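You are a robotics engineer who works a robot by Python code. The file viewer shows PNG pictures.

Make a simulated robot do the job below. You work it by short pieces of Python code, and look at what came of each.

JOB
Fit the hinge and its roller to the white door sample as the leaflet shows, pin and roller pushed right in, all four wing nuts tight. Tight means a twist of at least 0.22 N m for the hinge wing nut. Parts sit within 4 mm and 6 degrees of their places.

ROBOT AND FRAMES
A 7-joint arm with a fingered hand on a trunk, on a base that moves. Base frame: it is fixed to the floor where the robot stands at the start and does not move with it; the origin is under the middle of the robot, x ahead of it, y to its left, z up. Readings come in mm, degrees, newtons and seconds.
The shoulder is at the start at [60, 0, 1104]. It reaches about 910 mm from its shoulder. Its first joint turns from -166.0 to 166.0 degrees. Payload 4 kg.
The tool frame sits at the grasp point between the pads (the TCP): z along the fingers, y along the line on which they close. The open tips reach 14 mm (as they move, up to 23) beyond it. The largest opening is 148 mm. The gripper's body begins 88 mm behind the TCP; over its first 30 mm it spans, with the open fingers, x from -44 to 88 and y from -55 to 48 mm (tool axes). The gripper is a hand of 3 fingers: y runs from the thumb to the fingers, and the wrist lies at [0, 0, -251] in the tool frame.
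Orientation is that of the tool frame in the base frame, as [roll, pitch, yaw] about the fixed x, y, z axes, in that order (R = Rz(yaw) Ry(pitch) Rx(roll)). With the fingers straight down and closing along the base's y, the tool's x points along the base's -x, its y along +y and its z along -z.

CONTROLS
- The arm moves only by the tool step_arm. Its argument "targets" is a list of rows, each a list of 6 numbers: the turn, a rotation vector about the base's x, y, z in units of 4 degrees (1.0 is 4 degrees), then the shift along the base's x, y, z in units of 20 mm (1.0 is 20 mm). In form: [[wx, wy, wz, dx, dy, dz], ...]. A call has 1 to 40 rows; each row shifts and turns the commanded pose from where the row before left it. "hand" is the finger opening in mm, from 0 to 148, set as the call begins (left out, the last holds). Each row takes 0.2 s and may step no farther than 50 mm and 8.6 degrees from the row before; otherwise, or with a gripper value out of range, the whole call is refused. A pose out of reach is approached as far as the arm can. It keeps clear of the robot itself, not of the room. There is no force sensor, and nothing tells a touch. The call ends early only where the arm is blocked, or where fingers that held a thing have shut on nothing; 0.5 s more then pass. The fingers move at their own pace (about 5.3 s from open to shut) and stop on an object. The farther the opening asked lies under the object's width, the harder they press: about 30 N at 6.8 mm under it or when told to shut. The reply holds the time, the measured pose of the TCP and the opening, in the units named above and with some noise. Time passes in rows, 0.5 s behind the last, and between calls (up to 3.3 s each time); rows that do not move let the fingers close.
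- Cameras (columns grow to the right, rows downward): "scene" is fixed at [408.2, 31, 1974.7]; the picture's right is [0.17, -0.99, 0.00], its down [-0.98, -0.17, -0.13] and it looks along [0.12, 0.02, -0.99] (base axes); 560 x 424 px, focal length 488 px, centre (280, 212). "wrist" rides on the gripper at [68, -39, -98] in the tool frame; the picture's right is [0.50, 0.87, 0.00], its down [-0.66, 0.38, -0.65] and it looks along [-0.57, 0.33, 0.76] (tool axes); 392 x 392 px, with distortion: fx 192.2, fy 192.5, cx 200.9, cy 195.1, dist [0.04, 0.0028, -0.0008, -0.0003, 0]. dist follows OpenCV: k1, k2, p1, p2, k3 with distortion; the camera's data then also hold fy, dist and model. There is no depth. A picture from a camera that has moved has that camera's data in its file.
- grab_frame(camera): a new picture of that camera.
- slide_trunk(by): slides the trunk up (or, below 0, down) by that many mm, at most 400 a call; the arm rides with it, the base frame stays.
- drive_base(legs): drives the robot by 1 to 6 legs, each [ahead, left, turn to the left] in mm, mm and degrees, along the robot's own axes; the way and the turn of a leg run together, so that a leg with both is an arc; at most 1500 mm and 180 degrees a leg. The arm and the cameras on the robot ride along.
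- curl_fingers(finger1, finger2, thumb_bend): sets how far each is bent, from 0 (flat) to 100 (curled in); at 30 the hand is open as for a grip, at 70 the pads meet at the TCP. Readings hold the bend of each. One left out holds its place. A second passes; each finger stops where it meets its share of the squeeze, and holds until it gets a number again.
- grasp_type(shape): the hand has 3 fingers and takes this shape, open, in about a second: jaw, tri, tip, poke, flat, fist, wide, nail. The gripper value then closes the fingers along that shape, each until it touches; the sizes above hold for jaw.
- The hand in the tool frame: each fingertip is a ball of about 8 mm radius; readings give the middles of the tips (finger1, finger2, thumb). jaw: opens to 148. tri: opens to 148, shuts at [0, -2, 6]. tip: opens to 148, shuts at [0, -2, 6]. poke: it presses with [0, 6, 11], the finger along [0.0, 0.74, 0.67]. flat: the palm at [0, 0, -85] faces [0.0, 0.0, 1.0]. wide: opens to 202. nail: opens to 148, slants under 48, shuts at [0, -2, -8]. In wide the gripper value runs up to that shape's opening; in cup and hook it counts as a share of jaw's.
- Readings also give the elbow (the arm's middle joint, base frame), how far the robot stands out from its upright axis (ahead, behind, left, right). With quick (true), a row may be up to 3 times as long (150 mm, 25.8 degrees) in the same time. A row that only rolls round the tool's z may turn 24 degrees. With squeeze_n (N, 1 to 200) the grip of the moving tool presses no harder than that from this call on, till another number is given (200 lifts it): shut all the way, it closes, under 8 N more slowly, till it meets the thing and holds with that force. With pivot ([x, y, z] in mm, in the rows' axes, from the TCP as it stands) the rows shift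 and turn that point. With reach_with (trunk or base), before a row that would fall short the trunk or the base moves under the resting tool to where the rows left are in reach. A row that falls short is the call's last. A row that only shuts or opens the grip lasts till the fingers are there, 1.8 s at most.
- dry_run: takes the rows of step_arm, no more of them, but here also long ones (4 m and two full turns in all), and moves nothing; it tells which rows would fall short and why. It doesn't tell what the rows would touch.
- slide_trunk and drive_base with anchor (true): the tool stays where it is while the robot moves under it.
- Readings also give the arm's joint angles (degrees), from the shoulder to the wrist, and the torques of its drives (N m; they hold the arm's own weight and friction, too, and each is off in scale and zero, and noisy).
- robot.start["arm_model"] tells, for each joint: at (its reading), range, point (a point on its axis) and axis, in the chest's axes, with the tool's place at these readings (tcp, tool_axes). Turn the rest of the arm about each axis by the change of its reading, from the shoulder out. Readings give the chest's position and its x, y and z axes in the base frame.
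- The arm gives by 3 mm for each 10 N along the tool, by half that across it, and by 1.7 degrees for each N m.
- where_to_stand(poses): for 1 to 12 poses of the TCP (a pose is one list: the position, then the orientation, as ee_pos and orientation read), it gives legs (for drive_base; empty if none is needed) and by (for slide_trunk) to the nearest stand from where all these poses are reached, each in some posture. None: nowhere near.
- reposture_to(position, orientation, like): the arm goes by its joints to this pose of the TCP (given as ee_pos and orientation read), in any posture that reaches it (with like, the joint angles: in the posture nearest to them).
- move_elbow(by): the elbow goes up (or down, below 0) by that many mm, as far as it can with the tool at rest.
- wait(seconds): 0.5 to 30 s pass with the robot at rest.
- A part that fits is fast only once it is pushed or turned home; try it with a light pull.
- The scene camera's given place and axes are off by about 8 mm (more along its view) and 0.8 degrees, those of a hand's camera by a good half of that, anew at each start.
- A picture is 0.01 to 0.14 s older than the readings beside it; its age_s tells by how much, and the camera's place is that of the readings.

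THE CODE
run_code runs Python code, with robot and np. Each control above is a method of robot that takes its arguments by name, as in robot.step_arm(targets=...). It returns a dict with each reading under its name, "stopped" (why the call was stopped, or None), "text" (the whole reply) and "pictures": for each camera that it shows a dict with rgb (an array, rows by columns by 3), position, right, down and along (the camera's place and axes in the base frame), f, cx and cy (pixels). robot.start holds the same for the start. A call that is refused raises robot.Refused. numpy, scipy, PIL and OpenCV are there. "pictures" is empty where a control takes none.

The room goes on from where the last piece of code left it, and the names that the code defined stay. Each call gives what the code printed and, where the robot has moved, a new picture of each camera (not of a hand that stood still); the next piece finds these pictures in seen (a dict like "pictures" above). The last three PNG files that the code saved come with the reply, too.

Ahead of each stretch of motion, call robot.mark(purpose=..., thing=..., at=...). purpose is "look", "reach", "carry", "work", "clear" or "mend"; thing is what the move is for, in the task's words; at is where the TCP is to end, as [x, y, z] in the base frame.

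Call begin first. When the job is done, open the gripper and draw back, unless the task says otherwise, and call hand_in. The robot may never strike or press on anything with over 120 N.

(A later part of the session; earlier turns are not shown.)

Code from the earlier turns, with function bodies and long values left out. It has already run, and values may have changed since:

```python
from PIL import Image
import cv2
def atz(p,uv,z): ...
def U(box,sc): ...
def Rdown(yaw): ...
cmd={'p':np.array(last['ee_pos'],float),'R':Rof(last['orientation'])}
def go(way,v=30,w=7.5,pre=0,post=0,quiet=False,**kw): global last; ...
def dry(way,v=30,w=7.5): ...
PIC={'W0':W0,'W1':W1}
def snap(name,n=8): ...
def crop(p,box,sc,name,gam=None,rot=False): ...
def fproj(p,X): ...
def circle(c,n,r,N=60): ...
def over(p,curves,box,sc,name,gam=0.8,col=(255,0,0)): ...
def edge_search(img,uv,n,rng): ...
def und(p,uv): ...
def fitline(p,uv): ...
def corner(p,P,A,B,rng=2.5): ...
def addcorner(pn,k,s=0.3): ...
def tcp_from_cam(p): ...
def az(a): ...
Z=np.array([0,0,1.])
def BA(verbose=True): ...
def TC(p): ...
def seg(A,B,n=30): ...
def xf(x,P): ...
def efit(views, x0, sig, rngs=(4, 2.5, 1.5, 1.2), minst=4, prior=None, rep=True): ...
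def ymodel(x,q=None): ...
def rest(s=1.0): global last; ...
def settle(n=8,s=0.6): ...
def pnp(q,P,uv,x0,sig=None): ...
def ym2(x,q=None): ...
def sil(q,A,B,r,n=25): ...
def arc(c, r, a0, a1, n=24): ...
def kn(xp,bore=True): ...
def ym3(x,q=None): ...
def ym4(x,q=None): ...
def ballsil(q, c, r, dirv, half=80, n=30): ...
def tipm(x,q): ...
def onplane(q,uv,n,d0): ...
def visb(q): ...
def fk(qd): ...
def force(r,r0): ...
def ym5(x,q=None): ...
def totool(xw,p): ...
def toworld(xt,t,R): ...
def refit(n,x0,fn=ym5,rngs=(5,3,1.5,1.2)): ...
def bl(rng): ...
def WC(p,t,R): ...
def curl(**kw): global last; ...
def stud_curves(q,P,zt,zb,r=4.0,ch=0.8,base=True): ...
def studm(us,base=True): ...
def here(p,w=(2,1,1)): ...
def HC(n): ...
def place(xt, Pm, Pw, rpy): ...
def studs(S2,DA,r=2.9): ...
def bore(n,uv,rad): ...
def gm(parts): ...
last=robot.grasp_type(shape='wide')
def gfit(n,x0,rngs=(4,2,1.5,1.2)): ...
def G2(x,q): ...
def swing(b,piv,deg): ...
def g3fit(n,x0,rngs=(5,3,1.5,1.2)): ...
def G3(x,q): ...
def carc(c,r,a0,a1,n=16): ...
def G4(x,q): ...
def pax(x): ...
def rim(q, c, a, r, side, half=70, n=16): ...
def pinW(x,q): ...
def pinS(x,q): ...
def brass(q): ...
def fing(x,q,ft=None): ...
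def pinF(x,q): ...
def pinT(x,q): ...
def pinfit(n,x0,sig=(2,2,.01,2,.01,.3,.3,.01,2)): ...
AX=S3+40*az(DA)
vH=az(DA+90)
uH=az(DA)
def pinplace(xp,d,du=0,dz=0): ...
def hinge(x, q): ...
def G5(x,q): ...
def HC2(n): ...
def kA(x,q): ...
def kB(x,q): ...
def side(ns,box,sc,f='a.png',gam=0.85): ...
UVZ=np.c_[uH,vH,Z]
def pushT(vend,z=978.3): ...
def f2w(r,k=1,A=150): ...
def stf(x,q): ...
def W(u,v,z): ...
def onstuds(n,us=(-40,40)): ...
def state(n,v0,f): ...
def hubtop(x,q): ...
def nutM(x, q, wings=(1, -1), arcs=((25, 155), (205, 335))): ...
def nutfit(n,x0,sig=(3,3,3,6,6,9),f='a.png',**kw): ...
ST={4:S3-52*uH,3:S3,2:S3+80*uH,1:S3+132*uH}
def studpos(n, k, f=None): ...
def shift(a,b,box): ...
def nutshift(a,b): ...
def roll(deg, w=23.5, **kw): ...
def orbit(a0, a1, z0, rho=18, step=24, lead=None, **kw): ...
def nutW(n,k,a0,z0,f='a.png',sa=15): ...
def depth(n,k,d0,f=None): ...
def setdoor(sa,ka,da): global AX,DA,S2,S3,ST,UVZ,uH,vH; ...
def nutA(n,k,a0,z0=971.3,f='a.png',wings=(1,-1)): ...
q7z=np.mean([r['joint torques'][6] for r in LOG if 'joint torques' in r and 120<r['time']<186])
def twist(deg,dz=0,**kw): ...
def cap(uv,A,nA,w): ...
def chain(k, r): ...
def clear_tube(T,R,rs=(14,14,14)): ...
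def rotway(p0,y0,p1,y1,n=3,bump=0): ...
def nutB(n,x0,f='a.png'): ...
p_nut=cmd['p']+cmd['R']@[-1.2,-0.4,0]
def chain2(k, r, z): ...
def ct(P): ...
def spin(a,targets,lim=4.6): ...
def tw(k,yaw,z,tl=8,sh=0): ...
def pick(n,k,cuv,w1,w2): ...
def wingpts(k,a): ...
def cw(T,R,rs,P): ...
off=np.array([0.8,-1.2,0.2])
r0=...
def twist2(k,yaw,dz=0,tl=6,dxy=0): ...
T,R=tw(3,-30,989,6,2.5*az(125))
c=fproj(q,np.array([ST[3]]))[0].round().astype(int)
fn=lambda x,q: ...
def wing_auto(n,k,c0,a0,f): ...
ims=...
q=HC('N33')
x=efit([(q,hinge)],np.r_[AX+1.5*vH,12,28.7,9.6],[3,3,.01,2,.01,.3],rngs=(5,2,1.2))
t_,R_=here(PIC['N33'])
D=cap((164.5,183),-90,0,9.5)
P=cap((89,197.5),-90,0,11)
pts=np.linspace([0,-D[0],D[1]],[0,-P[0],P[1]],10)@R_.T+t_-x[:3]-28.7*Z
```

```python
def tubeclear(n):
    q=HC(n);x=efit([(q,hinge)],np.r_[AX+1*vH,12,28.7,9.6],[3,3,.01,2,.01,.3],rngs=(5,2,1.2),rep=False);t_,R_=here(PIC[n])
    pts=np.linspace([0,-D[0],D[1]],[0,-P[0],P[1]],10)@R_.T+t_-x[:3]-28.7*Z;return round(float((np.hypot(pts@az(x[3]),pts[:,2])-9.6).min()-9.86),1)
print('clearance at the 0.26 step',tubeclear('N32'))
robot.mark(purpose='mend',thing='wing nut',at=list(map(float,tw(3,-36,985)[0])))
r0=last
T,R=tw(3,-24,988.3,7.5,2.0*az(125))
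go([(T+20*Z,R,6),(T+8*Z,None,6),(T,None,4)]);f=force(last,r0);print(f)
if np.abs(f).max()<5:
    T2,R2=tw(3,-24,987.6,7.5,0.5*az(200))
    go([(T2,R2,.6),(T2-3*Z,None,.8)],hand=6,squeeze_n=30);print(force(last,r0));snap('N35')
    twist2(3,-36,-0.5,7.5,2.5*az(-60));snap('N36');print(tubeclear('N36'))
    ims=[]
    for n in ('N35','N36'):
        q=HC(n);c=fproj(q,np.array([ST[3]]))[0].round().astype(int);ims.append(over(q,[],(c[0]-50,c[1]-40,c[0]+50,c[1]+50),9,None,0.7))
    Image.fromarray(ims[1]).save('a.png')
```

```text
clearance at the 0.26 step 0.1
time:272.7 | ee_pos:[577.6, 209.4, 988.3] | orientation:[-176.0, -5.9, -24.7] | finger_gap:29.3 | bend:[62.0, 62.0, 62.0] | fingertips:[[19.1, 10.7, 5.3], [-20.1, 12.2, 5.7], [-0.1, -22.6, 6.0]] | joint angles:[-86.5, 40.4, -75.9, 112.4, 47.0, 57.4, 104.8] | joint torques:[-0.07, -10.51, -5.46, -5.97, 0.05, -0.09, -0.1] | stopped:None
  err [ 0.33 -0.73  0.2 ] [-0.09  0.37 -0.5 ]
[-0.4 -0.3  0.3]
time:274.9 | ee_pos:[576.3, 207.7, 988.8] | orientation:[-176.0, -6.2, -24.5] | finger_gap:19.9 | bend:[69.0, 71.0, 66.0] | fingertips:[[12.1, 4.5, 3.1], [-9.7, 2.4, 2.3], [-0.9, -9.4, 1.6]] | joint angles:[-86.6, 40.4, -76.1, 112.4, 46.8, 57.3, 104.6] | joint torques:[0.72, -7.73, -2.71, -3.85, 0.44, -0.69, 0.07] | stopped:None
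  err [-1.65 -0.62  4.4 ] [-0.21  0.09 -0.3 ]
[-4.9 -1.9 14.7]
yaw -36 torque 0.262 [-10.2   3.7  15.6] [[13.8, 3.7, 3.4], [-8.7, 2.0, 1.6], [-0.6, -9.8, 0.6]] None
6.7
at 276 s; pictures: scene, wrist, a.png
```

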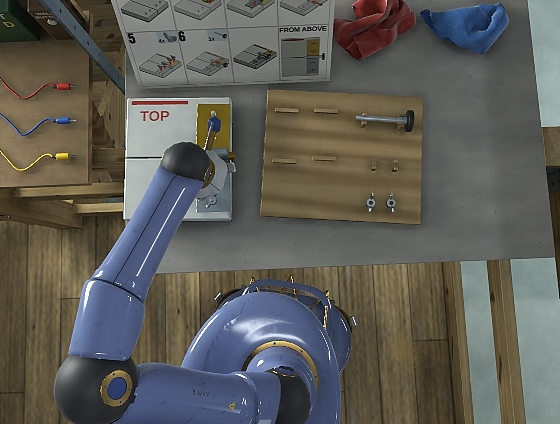

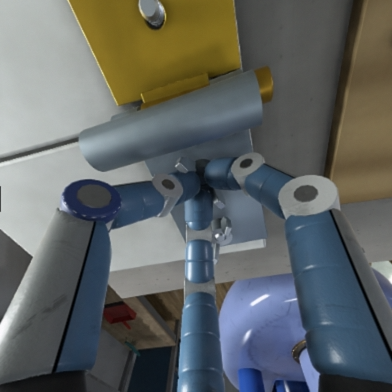

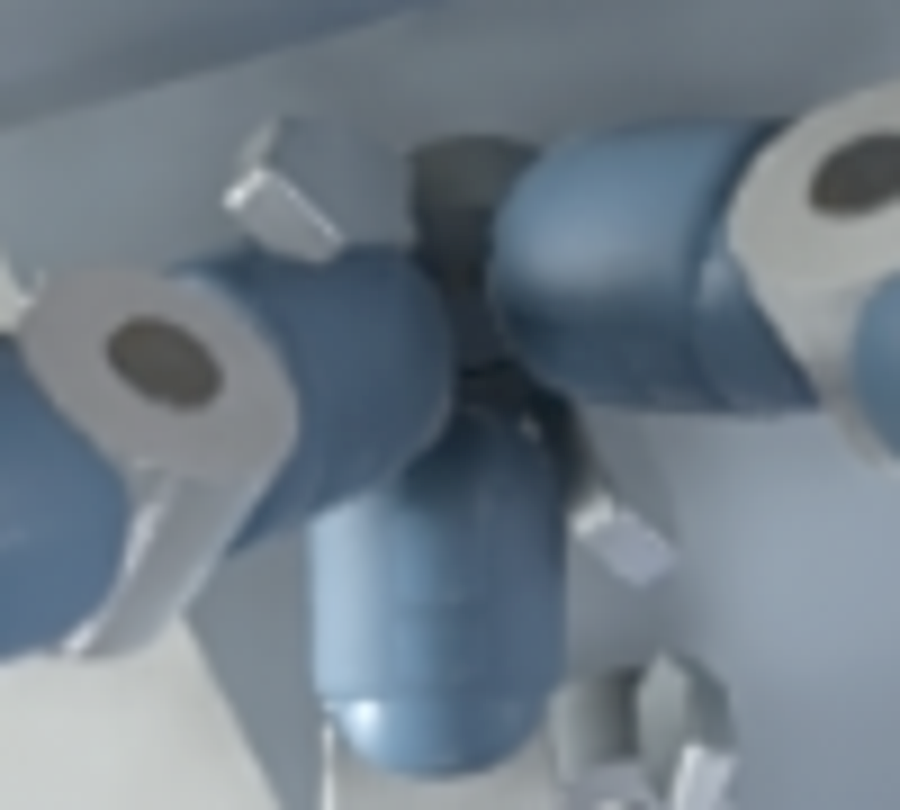

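```python
T,R=tw(3,-28,990,7.5,2.0*az(150))
go([(T,R,2,3),(T,R),(T,R),(T+10*Z,None,4),(T+30*Z-2*uH,None,10),(np.r_[ST[3][:2],1042]-off-6*uH,Rdown(-10),12)],hand=30)
p=cmd['p'].copy();roll(-160)
curl(finger2=10)
go([(np.r_[ST[3][:2],1016]-off+1.0*az(-50),Rdown(154),7)],post=2,squeeze_n=45);r0=last;snap('N37')
ims=wing_auto('N37',3,ST[3][:2],39.5,'a.png');print(here(PIC['N37'])[0]-cmd['p'])
```

```text
time:279.3 | ee_pos:[574.9, 206.9, 1040.8] | orientation:[179.9, 0.2, -10.1] | finger_gap:29.3 | bend:[61.0, 62.0, 62.0] | fingertips:[[20.1, 11.5, 5.9], [-19.6, 11.6, 5.9], [-0.3, -24.8, 5.8]] | joint angles:[-82.1, 37.0, -75.1, 102.0, 37.8, 71.6, 96.8] | joint torques:[0.38, -11.32, -4.54, -6.45, 0.08, -0.07, -0.09] | stopped:None
  err [ 1.81 -0.64 -1.  ] [-0.06  0.21 -0.1 ]
time:281.3 | ee_pos:[575.3, 207.0, 1040.4] | orientation:[-180.0, 0.3, 149.7] | finger_gap:29.3 | bend:[61.0, 62.0, 62.0] | fingertips:[[20.1, 11.5, 5.9], [-19.6, 11.6, 5.9], [-0.3, -24.8, 5.8]] | joint angles:[-59.6, 20.0, -37.9, 102.2, 13.5, 62.2, -42.9] | joint torques:[0.6, -11.03, -1.53, -7.99, 0.03, 0.07, -0.12] | stopped:None
  err [ 2.21 -0.54 -1.4 ] [-0.15 -0.26 -0.3 ]
time:282.5 | ee_pos:[575.3, 206.9, 1040.4] | orientation:[179.9, 0.3, 149.7] | finger_gap:25.8 | bend:[61.0, 23.0, 62.0] | fingertips:[[20.1, 11.5, 5.9], [-79.4, 45.0, 0.0], [-0.3, -24.8, 5.8]] | joint angles:[-59.6, 20.0, -38.0, 102.2, 13.5, 62.2, -42.8] | joint torques:[0.32, -11.09, -1.75, -7.63, -0.04, 0.02, -0.11] | stopped:None
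time:283.8 | ee_pos:[581.0, 207.5, 1013.2] | orientation:[-179.9, 0.3, 153.5] | finger_gap:25.8 | bend:[61.0, 10.0, 62.0] | fingertips:[[20.1, 11.5, 5.9], [-90.4, 52.7, -7.0], [-0.4, -23.6, 6.0]] | joint angles:[-58.9, 23.1, -37.9, 103.3, 16.0, 58.9, -48.7] | joint torques:[0.08, -11.89, -1.7, -7.16, -0.07, -0.03, -0.05] | stopped:None
  err [ 1.36 -0.33 -2.6 ] [-0.22 -0.22 -0.5 ]
fit [581.47 207.57  38.76] sd [0.1  0.09 0.39] px [(np.float64(0.26), 55, 64)]
[ 0.82  0.05 -1.57]
at 284 s; pictures: scene, wrist, a.png
```

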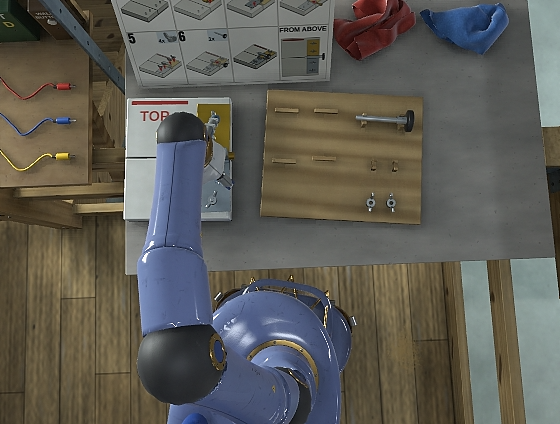

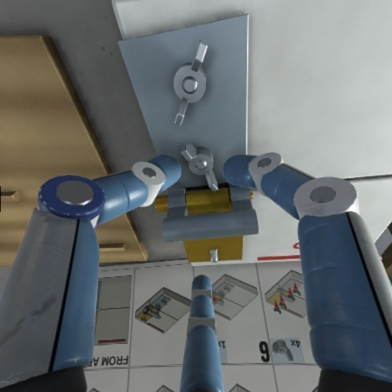

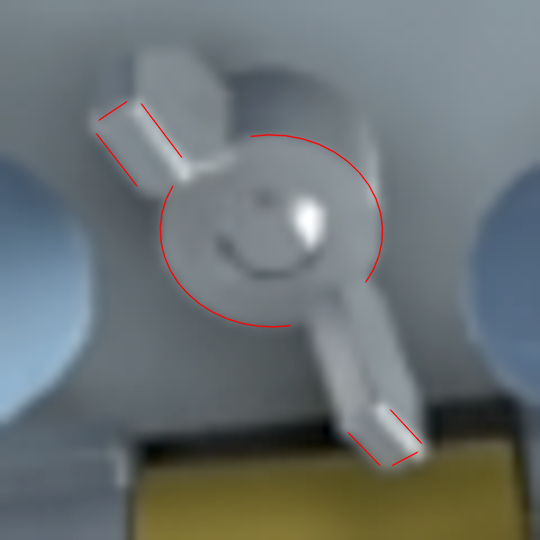

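```python
off=np.array([0.8,0,-1.1]);setdoor(np.array([581.4,207.6,985]),3,10.2)
T=np.r_[ST[3][:2],985.6]-off+1.5*az(-50)
go([(T+20*Z,None,8),(T+8*Z,None,6),(T,None,4)]);f=force(last,r0);print(f);r0=last
if np.abs(f).max()<4:
    curl(finger1=72,thumb_bend=65.3);print(force(last,r0));settle(1,0.5);print(force(last,r0),last['joint torques'][6]-q7z)
last['cmd']=(cmd['p'].copy(),cmd['R'].copy());snap('N38');wing_auto('N38',3,ST[3][:2],39,'a.png');crop(PIC['N38'],(110,100,300,250),7,'b.png',0.8)
```

```text
time:285.3 | ee_pos:[582.3, 205.8, 985.2] | orientation:[-179.8, 0.2, 153.5] | finger_gap:25.8 | bend:[61.0, 10.0, 62.0] | fingertips:[[20.1, 11.5, 5.9], [-90.4, 52.7, -7.0], [-0.4, -23.6, 6.0]] | joint angles:[-57.1, 25.7, -36.3, 105.2, 17.9, 54.9, -50.5] | joint torques:[0.14, -12.42, -2.24, -6.89, -0.03, -0.05, -0.02] | stopped:None
  err [ 0.74 -0.65 -1.5 ] [-0.27 -0.09 -0.5 ]
[-0.  -0.1 -0.4]
time:286.5 | ee_pos:[582.3, 207.4, 987.7] | orientation:[179.9, -0.1, 153.8] | finger_gap:12.7 | bend:[66.0, 10.0, 65.0] | fingertips:[[11.6, 8.0, 7.6], [-90.4, 52.7, -7.0], [0.1, -17.9, 5.5]] | joint angles:[-56.9, 25.5, -36.1, 105.2, 18.2, 55.0, -50.9] | joint torques:[2.08, -10.89, -3.97, -6.57, -0.82, -0.52, -0.06] | stopped:None
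[-2.7  3.3  2.6]
time:287.0 | ee_pos:[582.4, 207.3, 987.7] | finger_gap:12.2 | bend:[66.0, 10.0, 64.0] | fingertips:[[11.6, 8.0, 7.6], [-90.4, 52.7, -7.0], [0.1, -16.5, 5.7]]
[-2.7  3.4  2.3] 0.0515686274509804
fit [582.51 206.79  38.61] sd [0.08 0.09 0.29] px [(np.float64(0.27), 55, 64)]
at 287 s; pictures: scene, wrist, a.png, b.png
```

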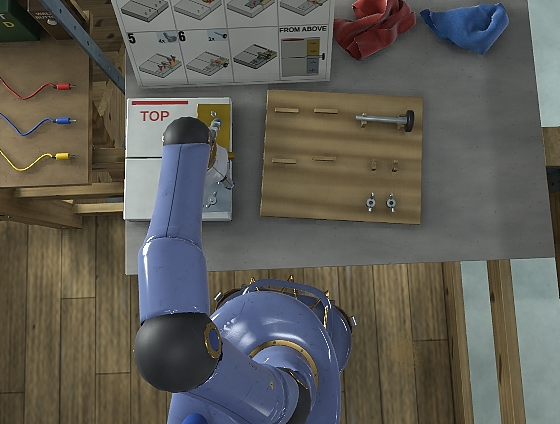

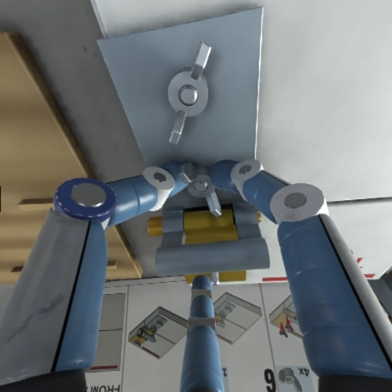

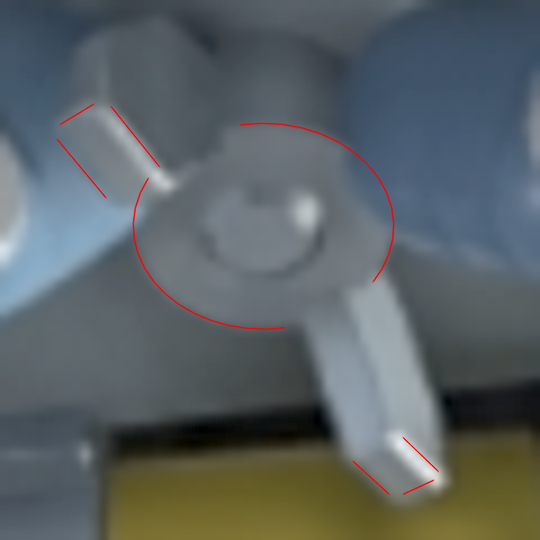

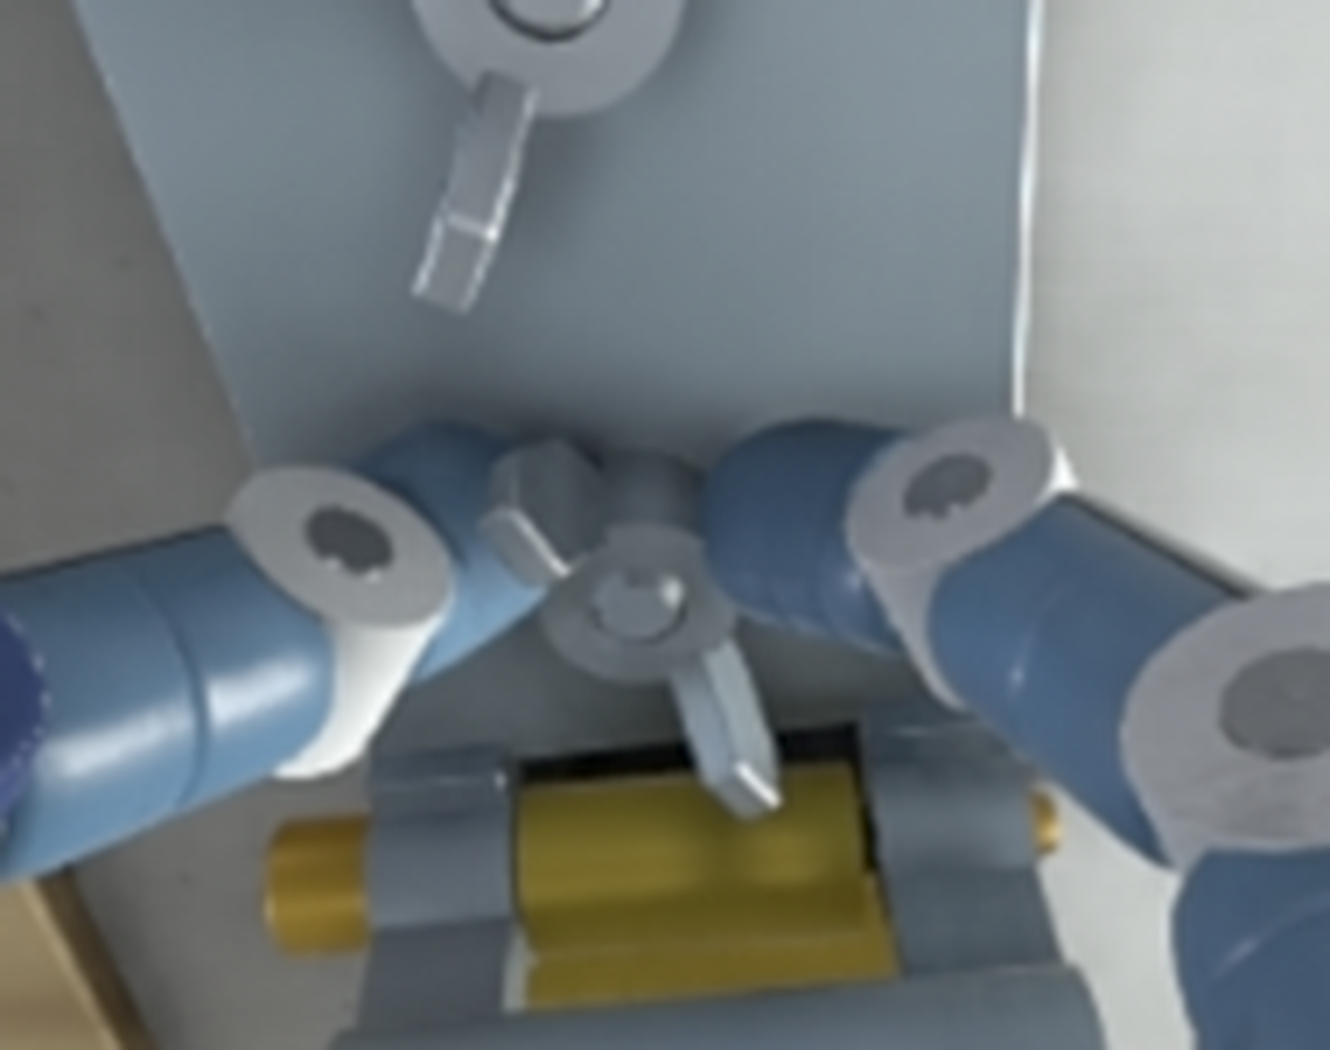

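```python
def wingnow(n,k,a0,f=None):
    snap(n);q=HC(n);fn=lambda x,q: nutM(np.r_[x[:2],971.6,0,0,x[2]],q)[1:]
    best=None;img=cv2.GaussianBlur(q['rgb'].astype(np.float32),(0,0),0.6)
    def score(x):
        uvs=[fproj(q,c_) for c_ in fn(x,q)+[circle(np.r_[x[:2],983.4],Z,4.25,24)]];t=np.concatenate([np.gradient(u_,axis=0) for u_ in uvs]);t/=np.linalg.norm(t,axis=1)[:,None];nn=np.c_[-t[:,1],t[:,0]];uv=np.concatenate(uvs)
        g=[cv2.remap(img,(uv+s*nn)[None,:,0].astype(np.float32),(uv+s*nn)[None,:,1].astype(np.float32),cv2.INTER_LINEAR)[0] for s in (-.8,.8)]
        return np.minimum(np.linalg.norm(g[0]-g[1],axis=1),25).sum()
    X=[np.r_[ST[k][:2]+[i,j],a0+a] for i in np.arange(-3,3.1,1) for j in np.arange(-3,3.1,1) for a in np.arange(-15,15.1,3)]
    x=max(X,key=score);x=efit([(q,fn)],x,[1,1,8],rngs=(1.2,1),minst=3,rep=False)
    c=fproj(q,np.array([ST[k]]))[0].round().astype(int);IM.append(over(q,fn(x,q),(c[0]-36,c[1]-28,c[0]+36,c[1]+36),7,f,0.7));print('  wings',x.round(1));return x
IM=[];wa=38.6
for i,y in enumerate((146,138,132,127)):
    tq=twist2(3,y,-0.8 if i==0 else 0,0,(2.5 if i==0 else 0.7)*az(125));x=wingnow('N39_%d'%i,3,wa-3);wa=x[2]
    if tq>0.37 or wa<31 or np.hypot(*force(last,r0)[:2])>9: break
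Image.fromarray(np.hstack(IM[-3:])).save('a.png')
```

```text
yaw 146 torque 0.242 [ 2.5 -0.4  6.6] [[13.8, 5.7, 8.0], [-90.4, 52.7, -7.0], [-0.2, -18.0, 6.6]] None
  wings [581.  207.8  38.4]
yaw 138 torque 0.382 [ 5.1 -4.4 10. ] [[15.4, 4.7, 7.2], [-90.4, 52.7, -7.0], [0.0, -19.4, 7.0]] None
  wings [580.3 208.1  45.2]
at 289 s; pictures: scene, wrist, a.png
```

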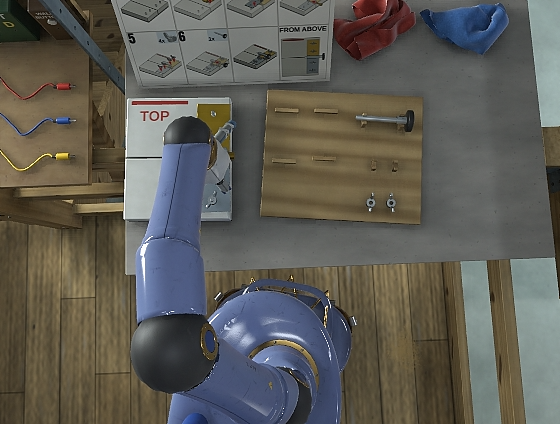

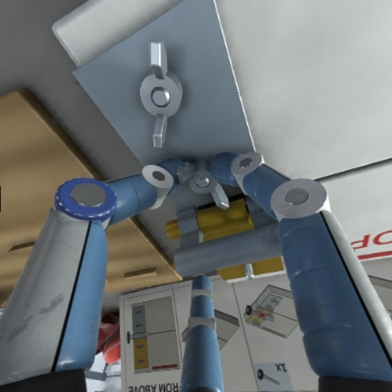

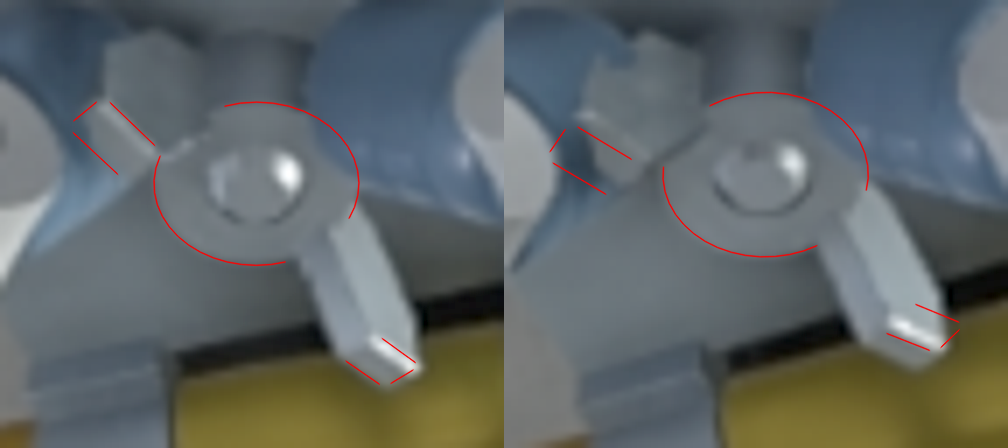

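```python
ims=[]
for n in ('N38','N39_0','N39_1'):
    q=HC(n);c=fproj(q,np.array([ST[3]]))[0].round().astype(int);u=U((c[0]-36,c[1]-28),7)
    if n=='N39_1': s=atz(q,u(762-504,186),985);e=atz(q,u(933-504,358),992.8);print(s,np.degrees(np.arctan2(*(e-s)[1::-1])))
    else: s=ST[3] if n=='N39_0' else np.array([582.5,206.8])
    ims.append(wing_auto(n,3,s[:2],37.5,None))
    t_,R_=here(PIC[n]);print('tips z over leaf',(np.array(PIC[n]['r']['fingertips'])@R_.T+t_)[:,2]-971.3)
    wing_auto(n,4,s[:2]-52*uH[:2],-18.5,None)
Image.fromarray(np.hstack(ims)).save('a.png')
```

```text
fit [582.56 206.74  38.13] sd [0.09 0.09 0.32] px [(np.float64(0.42), 58, 64)]
tips z over leaf [ 8.14 22.78  9.94]
fit [530.55 197.3  -19.04] sd [0.04 0.03 0.14] px [(np.float64(0.25), 59, 64)]
fit [581.07 207.78  37.88] sd [0.09 0.08 0.34] px [(np.float64(0.42), 59, 64)]
tips z over leaf [ 7.42 22.53  8.64]
fit [529.59 198.5  -19.96] sd [0.05 0.04 0.18] px [(np.float64(0.47), 61, 64)]
[579.87 207.84 985.  ] 37.10147139274953
fit [580.53 207.9   37.36] sd [0.09 0.08 0.34] px [(np.float64(0.31), 53, 64)]
tips z over leaf [ 8.89 23.85  9.08]
fit [528.7  198.34 -19.35] sd [0.04 0.04 0.22] px [(np.float64(0.39), 62, 64)]
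at 289 s; pictures: a.png
```

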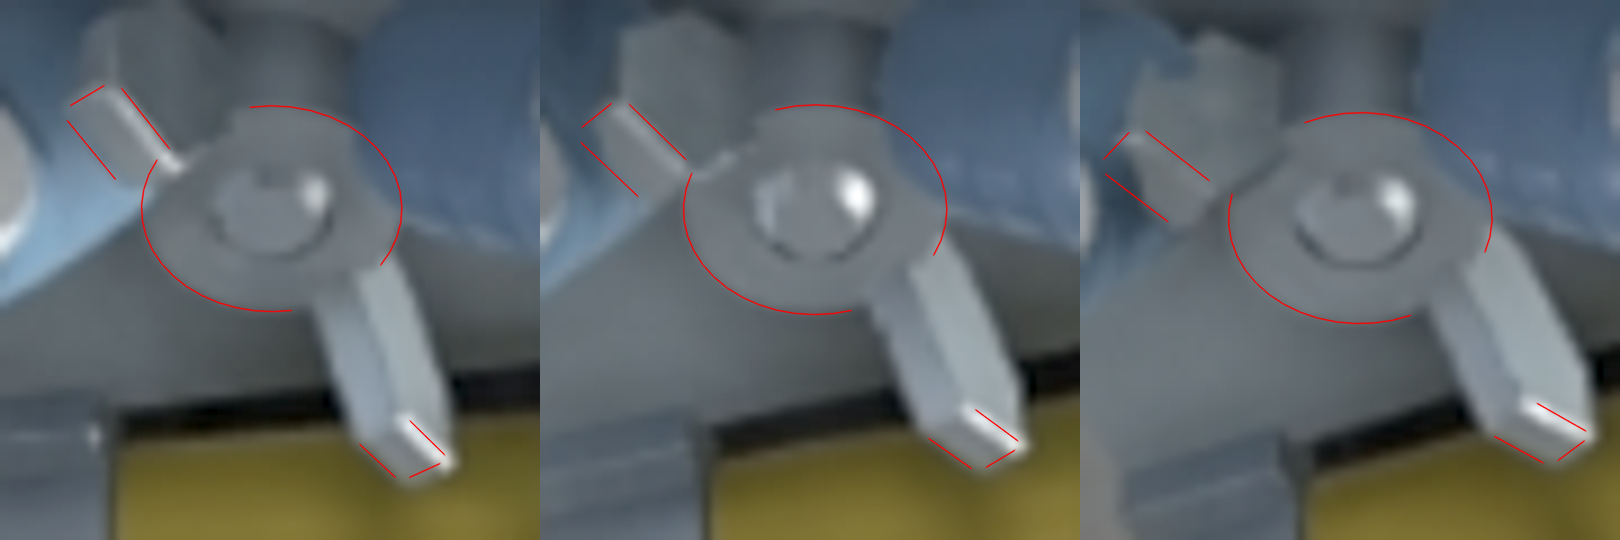

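```python
robot.mark(purpose='clear',thing='wing nut',at=list(map(float,cmd['p']+55*Z)))
p=np.r_[ST[3][:2],987]-off+1.5*az(-50)
go([(p,Rdown(153),3,5.1)],quiet=True); curl(finger1=60,thumb_bend=61)
G=np.array([584.8,-126.8,953.2]);offB=np.array([0.3,-0.8,0.3])
go([(p+10*Z,None,5),(p+54*Z,None,15)],quiet=True);snap('N40');wing_auto('N40',3,ST[3][:2],37.5,'b.png')
robot.mark(purpose='reach',thing='wing nut',at=list(map(float,G)))
p=cmd['p'].copy();m=np.r_[(p*.5+G*.5)[:2],1035]
go(rotway(p,153,m,76,1)+rotway(m,76,G+26*Z-offB,-1,1),post=1,hand=34,squeeze_n=6); snap('N41')
x,t_=nutB('N41',[584.8,-126.8,939.3,0,0,-1])
```

```text
time:291.2 | ee_pos:[582.0, 205.6, 986.8] | orientation:[-179.8, 0.3, 152.8] | finger_gap:29.9 | bend:[60.0, 10.0, 61.0] | fingertips:[[23.4, 13.6, 6.5], [-90.4, 52.7, -7.0], [-0.1, -25.0, 6.0]] | joint angles:[-56.2, 25.3, -35.2, 105.2, 17.2, 54.8, -49.3] | joint torques:[0.34, -12.21, -1.96, -7.42, -0.03, -0.01, -0.11] | stopped:None
fit [580.96 207.62  38.07] sd [0.1  0.1  0.38] px [(np.float64(0.27), 62, 64)]
time:297.3 | ee_pos:[585.4, -126.5, 976.8] | orientation:[179.8, 0.2, -1.3] | finger_gap:33.3 | bend:[61.0, 61.0, 61.0] | fingertips:[[22.0, 11.9, 5.6], [-22.1, 13.4, 6.0], [-0.1, -25.0, 6.0]] | joint angles:[-35.0, 37.1, -69.5, 112.0, 40.2, 60.3, 38.6] | joint torques:[0.43, -11.37, -4.82, -5.81, -0.08, -0.06, -0.08] | stopped:None
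  err [ 0.9 -0.5 -2.1] [-0.2  0.2 -0.3]
fit [ 584.87 -126.03  939.3     0.      0.     -0.62] sd [0.08 0.06 0.01 0.01 0.01 0.34] px [(np.float64(0.23), 87, 88)]
offset [ -0.84   0.54 -38.46] TCP-cmd [ 1.21 -0.57 -1.14]
at 297 s; pictures: scene, wrist, b.png, a.png
```

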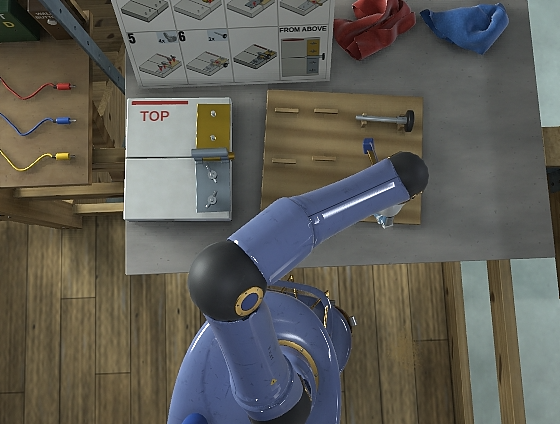

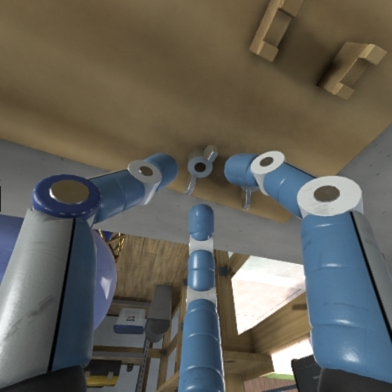

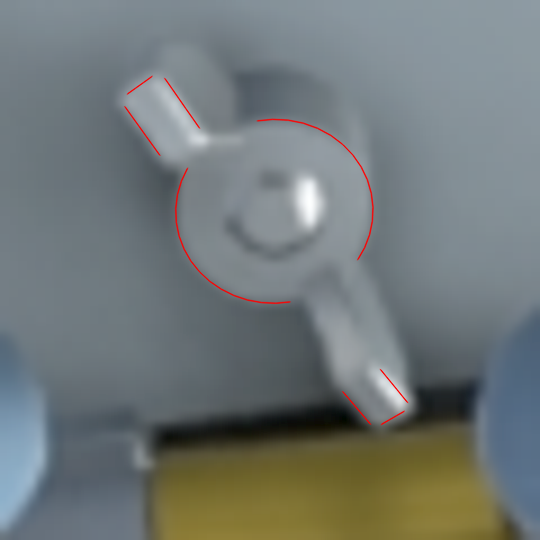

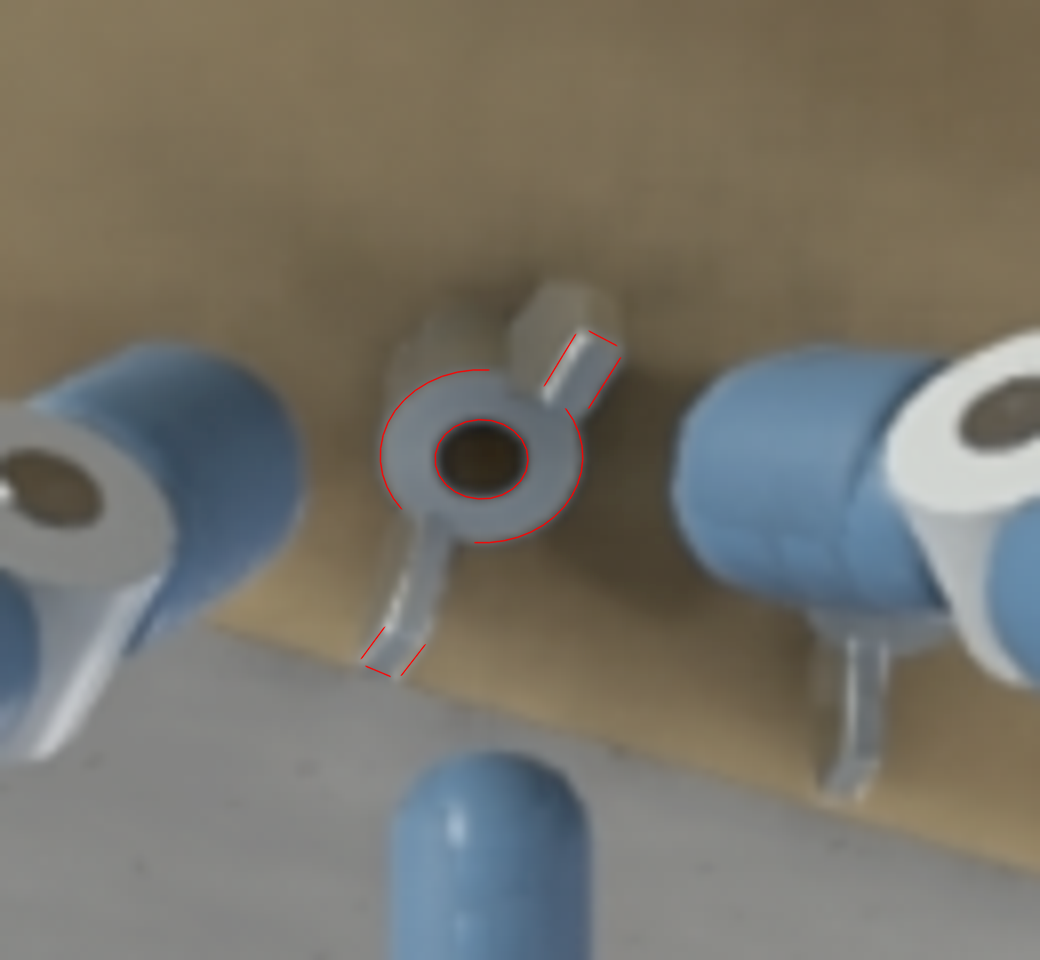

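```python
def picknut(x,t_,n):
    global r0
    G=cmd['p']+x[:3]+13.2*Z-t_;r0=last
    go([(G+6*Z,Rdown(x[5]),11),(G,None,3)],quiet=True); print(force(last,r0))
    go([],post=1,hand=0,squeeze_n=6); print(force(last,r0)); snap(n)
    return nutfit(n,[0,0,13.3,180,0,0],(3,3,.7,5,5,9))
xn=picknut(x,t_,'N42')
setdoor(np.array([580.7,207.6,985]),3,10.2);off=np.array([0.8,-0.4,-1.0])
p=cmd['p'].copy();T=ST[2]+33*Z-off
way=[(p+8*Z,None,4),(p+36*Z+[0,10,0],None,14),(T-80*vH+4*uH,Rdown(-72),30,8),(T-15*vH+uH,Rdown(-80),25),(T,None,15)];dry(way)
```

```text
[ 0.1 -0.5  0.1]
time:299.7 | ee_pos:[583.9, -127.1, 953.1] | orientation:[179.7, 0.2, -0.8] | finger_gap:12.3 | bend:[67.0, 67.0, 67.0] | fingertips:[[11.7, 7.5, 5.9], [-12.2, 7.9, 6.2], [1.2, -15.2, 7.7]] | joint angles:[-33.0, 38.8, -66.2, 113.7, 42.7, 57.1, 36.5] | joint torques:[0.52, -10.57, -4.93, -5.28, -0.22, -0.2, -0.08] | stopped:None
  err [ 0.24 -1.64 -0.54] [-0.3   0.2  -0.18]
[0.2 0.8 2. ]
fit [ -0.27  -0.59  13.49 181.12   0.4   -1.19] sd [0.46 0.27 0.53 0.58 0.54 0.4 ] px [(np.float64(0.34), 85, 88)]
every row is in reach
fingertips at the last pose, as now bent (base frame): [[653.0, 208.0, 1012.0], [650.0, 231.0, 1012.0], [674.0, 223.0, 1011.0]]
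at 300 s; pictures: scene, wrist, a.png
```

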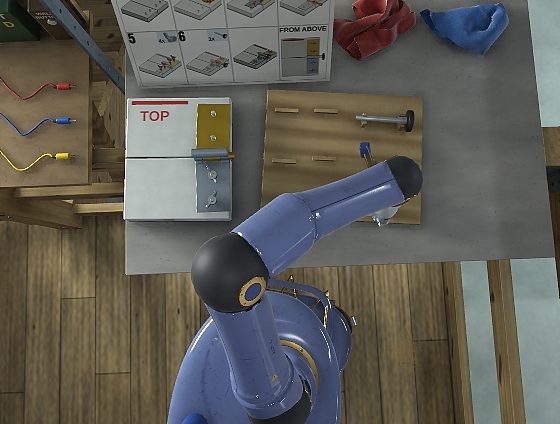

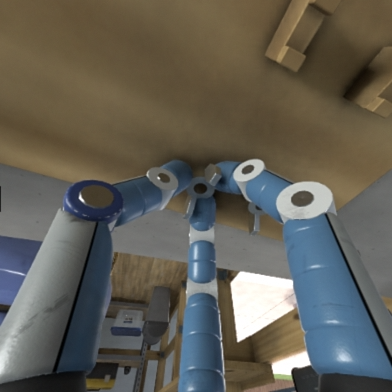

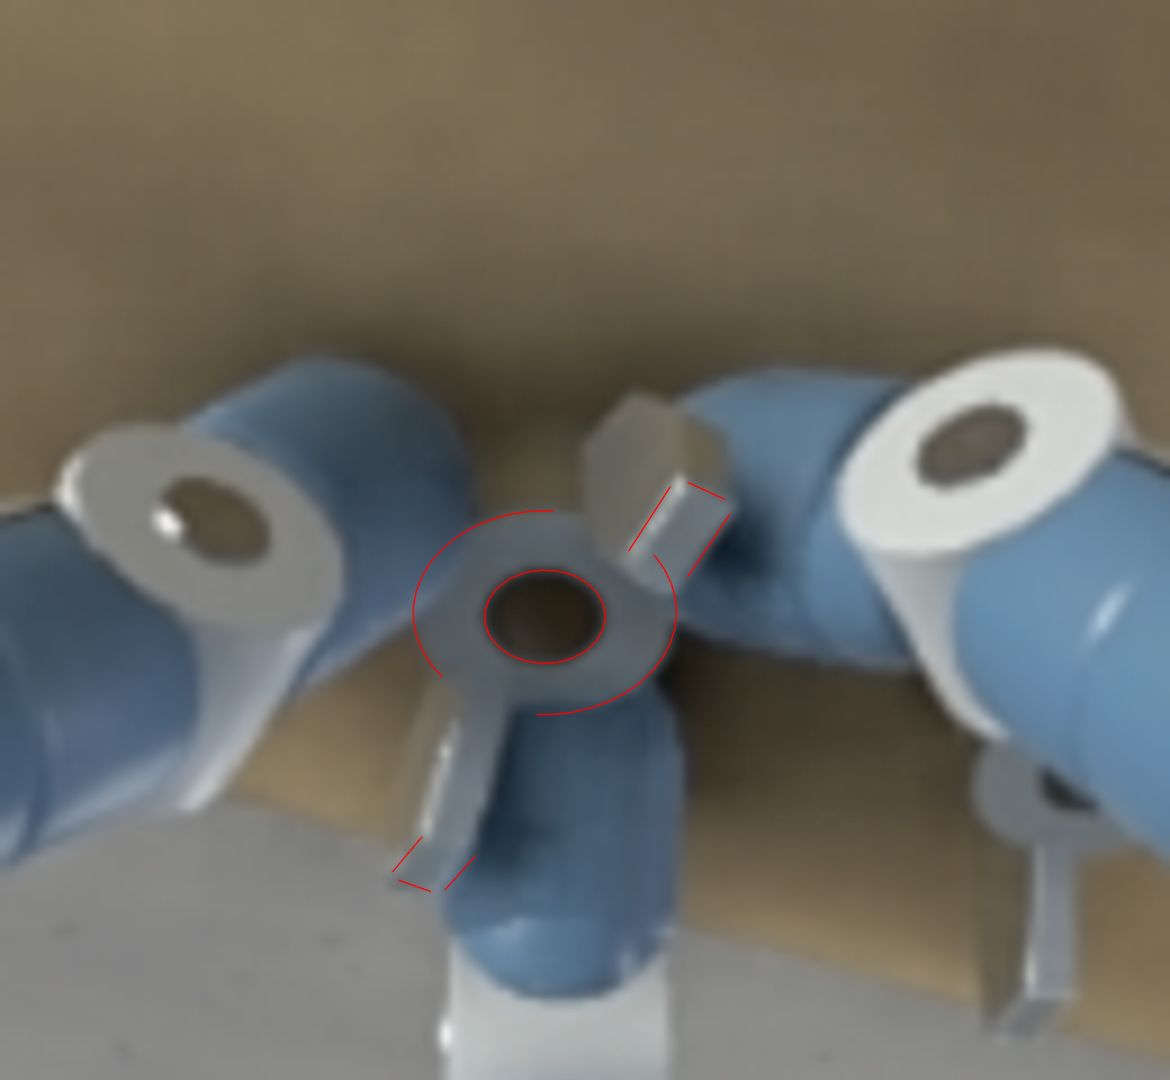

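```python
robot.mark(purpose='carry',thing='wing nut',at=list(map(float,ST[2]+8*Z)))
go(way,post=1); snap('N43')
xn=nutfit('N43',xn,(2,2,.3,5,5,9),f='a.png');s,t_,R_=studpos('N43',2,'b.png');print(s,t_-cmd['p'])
```

```text
time:304.1 | ee_pos:[658.7, 222.1, 1017.1] | orientation:[179.8, 0.4, -80.4] | finger_gap:11.8 | bend:[67.0, 67.0, 67.0] | fingertips:[[11.6, 7.3, 5.5], [-12.2, 7.9, 6.2], [1.2, -15.2, 7.7]] | joint angles:[-68.2, 58.5, -81.0, 83.8, 58.0, 85.9, 158.4] | joint torques:[0.48, -15.29, -6.68, -4.92, 0.03, 0.0, -0.08] | stopped:None
  err [ 0.06 -0.07 -1.9 ] [ 0.36  0.27 -0.4 ]
fit [ -0.7   -0.13  13.64 178.98  -0.51  -0.15] sd [0.31 0.21 0.32 0.54 0.5  0.36] px [(np.float64(0.3), 80, 88)]
fit [0.66 1.17] sd [0.21 0.22] px [(np.float64(0.42), 29, 38)]
[-0.9  -0.59 33.32] [ 1.15 -0.41 -0.69]
at 304 s; pictures: scene, wrist, a.png, b.png
```

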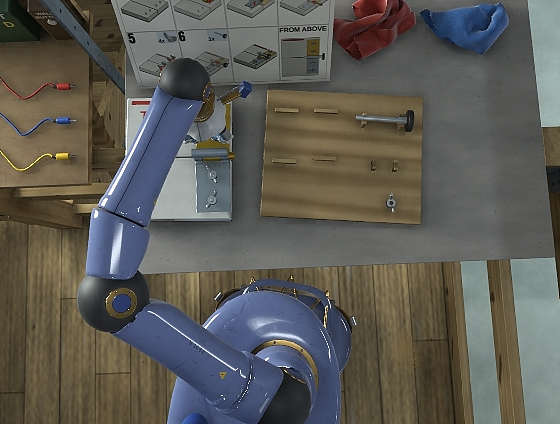

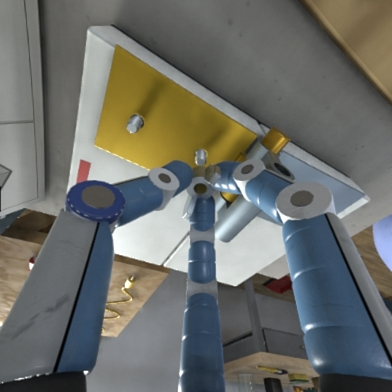

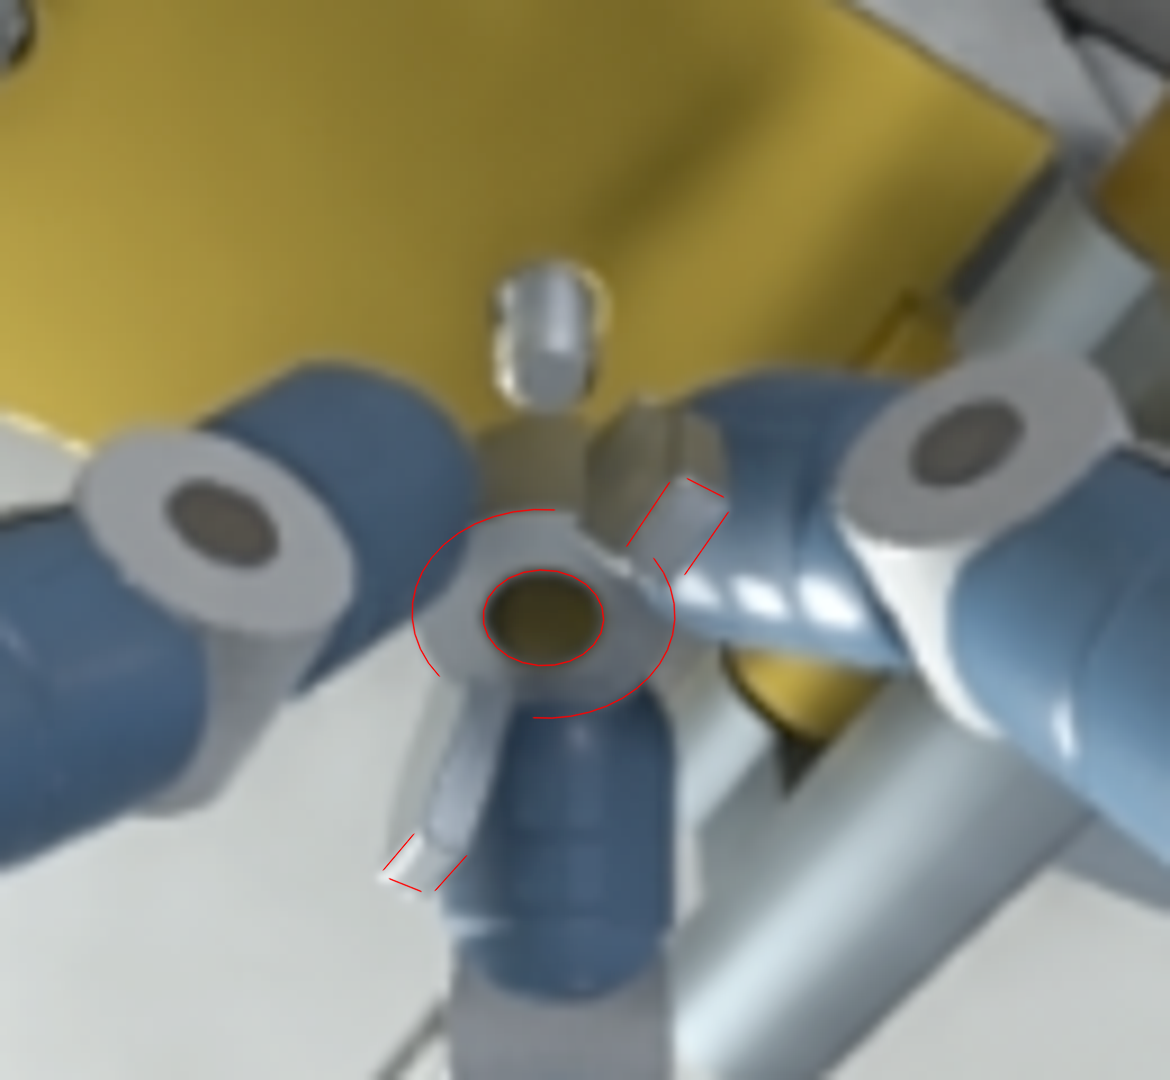

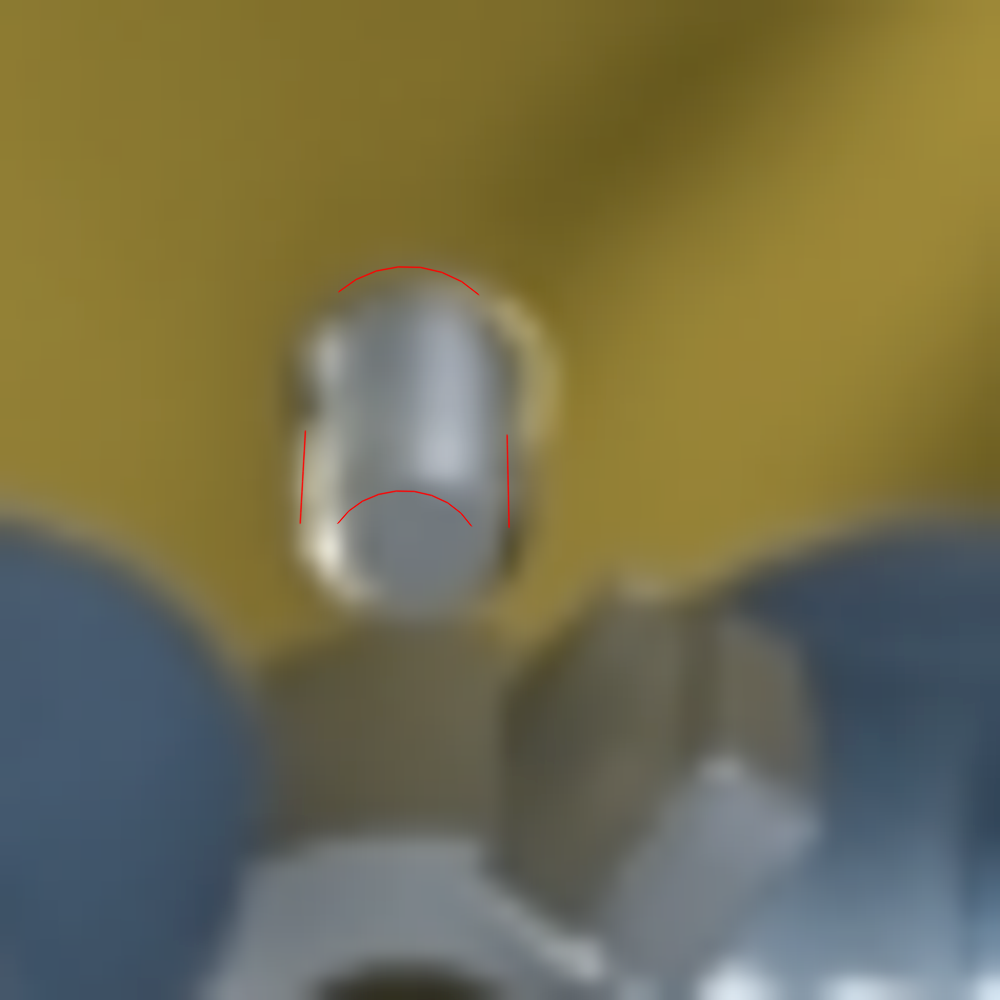

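```python
def setnut(s,xn,R_,ref,n):
    global r0,p_nut
    d=R_@(s-xn[:3]);r0=last
    go([(cmd['p']+d+4*Z,None,8),(cmd['p']+d-4.5*Z,None,2.2)],quiet=True);snap(n);sh=nutshift(ref,n);f=force(last,r0);print(f,sh.ravel())
    p_nut=cmd['p']+cmd['R']@np.r_[xn[:2],0];return np.abs(sh[0]).max()<1.2 and f[2]<3
if setnut(s+[0.15,0.25,0],xn,R_,'N43','N44'):
    p=cmd['p'].copy()
    go([(p,None),(p,None),(p,None),(p+8*Z+1*uH,None,4),(p+21*Z+2*uH,None,7),(p+23*Z+9*uH,Rdown(-78),8)],hand=26,squeeze_n=45)
    snap('N45');print(depth('N45',2,3.8,'a.png'));x=nutA('N45',2,100,976.8,f='b.png');print(here(PIC['N45'])[0]-cmd['p'])
else: side(['N43','N44'],(165,140,245,230),8)
```

```text
[-0.8  0.4  0.2] [-0.17 -0.04 -0.3  -0.61  0.13  0.21]
time:308.6 | ee_pos:[667.2, 224.4, 1019.0] | orientation:[179.8, 0.3, -78.4] | finger_gap:25.7 | bend:[63.0, 63.0, 63.0] | fingertips:[[17.9, 11.1, 6.0], [-18.8, 11.3, 4.9], [0.3, -21.8, 5.9]] | joint angles:[-66.5, 59.5, -80.4, 81.3, 58.6, 86.6, 157.1] | joint torques:[0.55, -15.33, -6.56, -4.85, 0.03, -0.1, -0.09] | stopped:None
  err [-0.42  0.43  1.18] [ 0.25  0.26 -0.4 ]
3.37
fit [658.48 223.04  99.41] sd [0.09 0.13 0.48] px [(np.float64(0.4), 52, 64)]
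[ 0.49 -0.16  0.42]
at 309 s; pictures: scene, wrist, a.png, b.png
```

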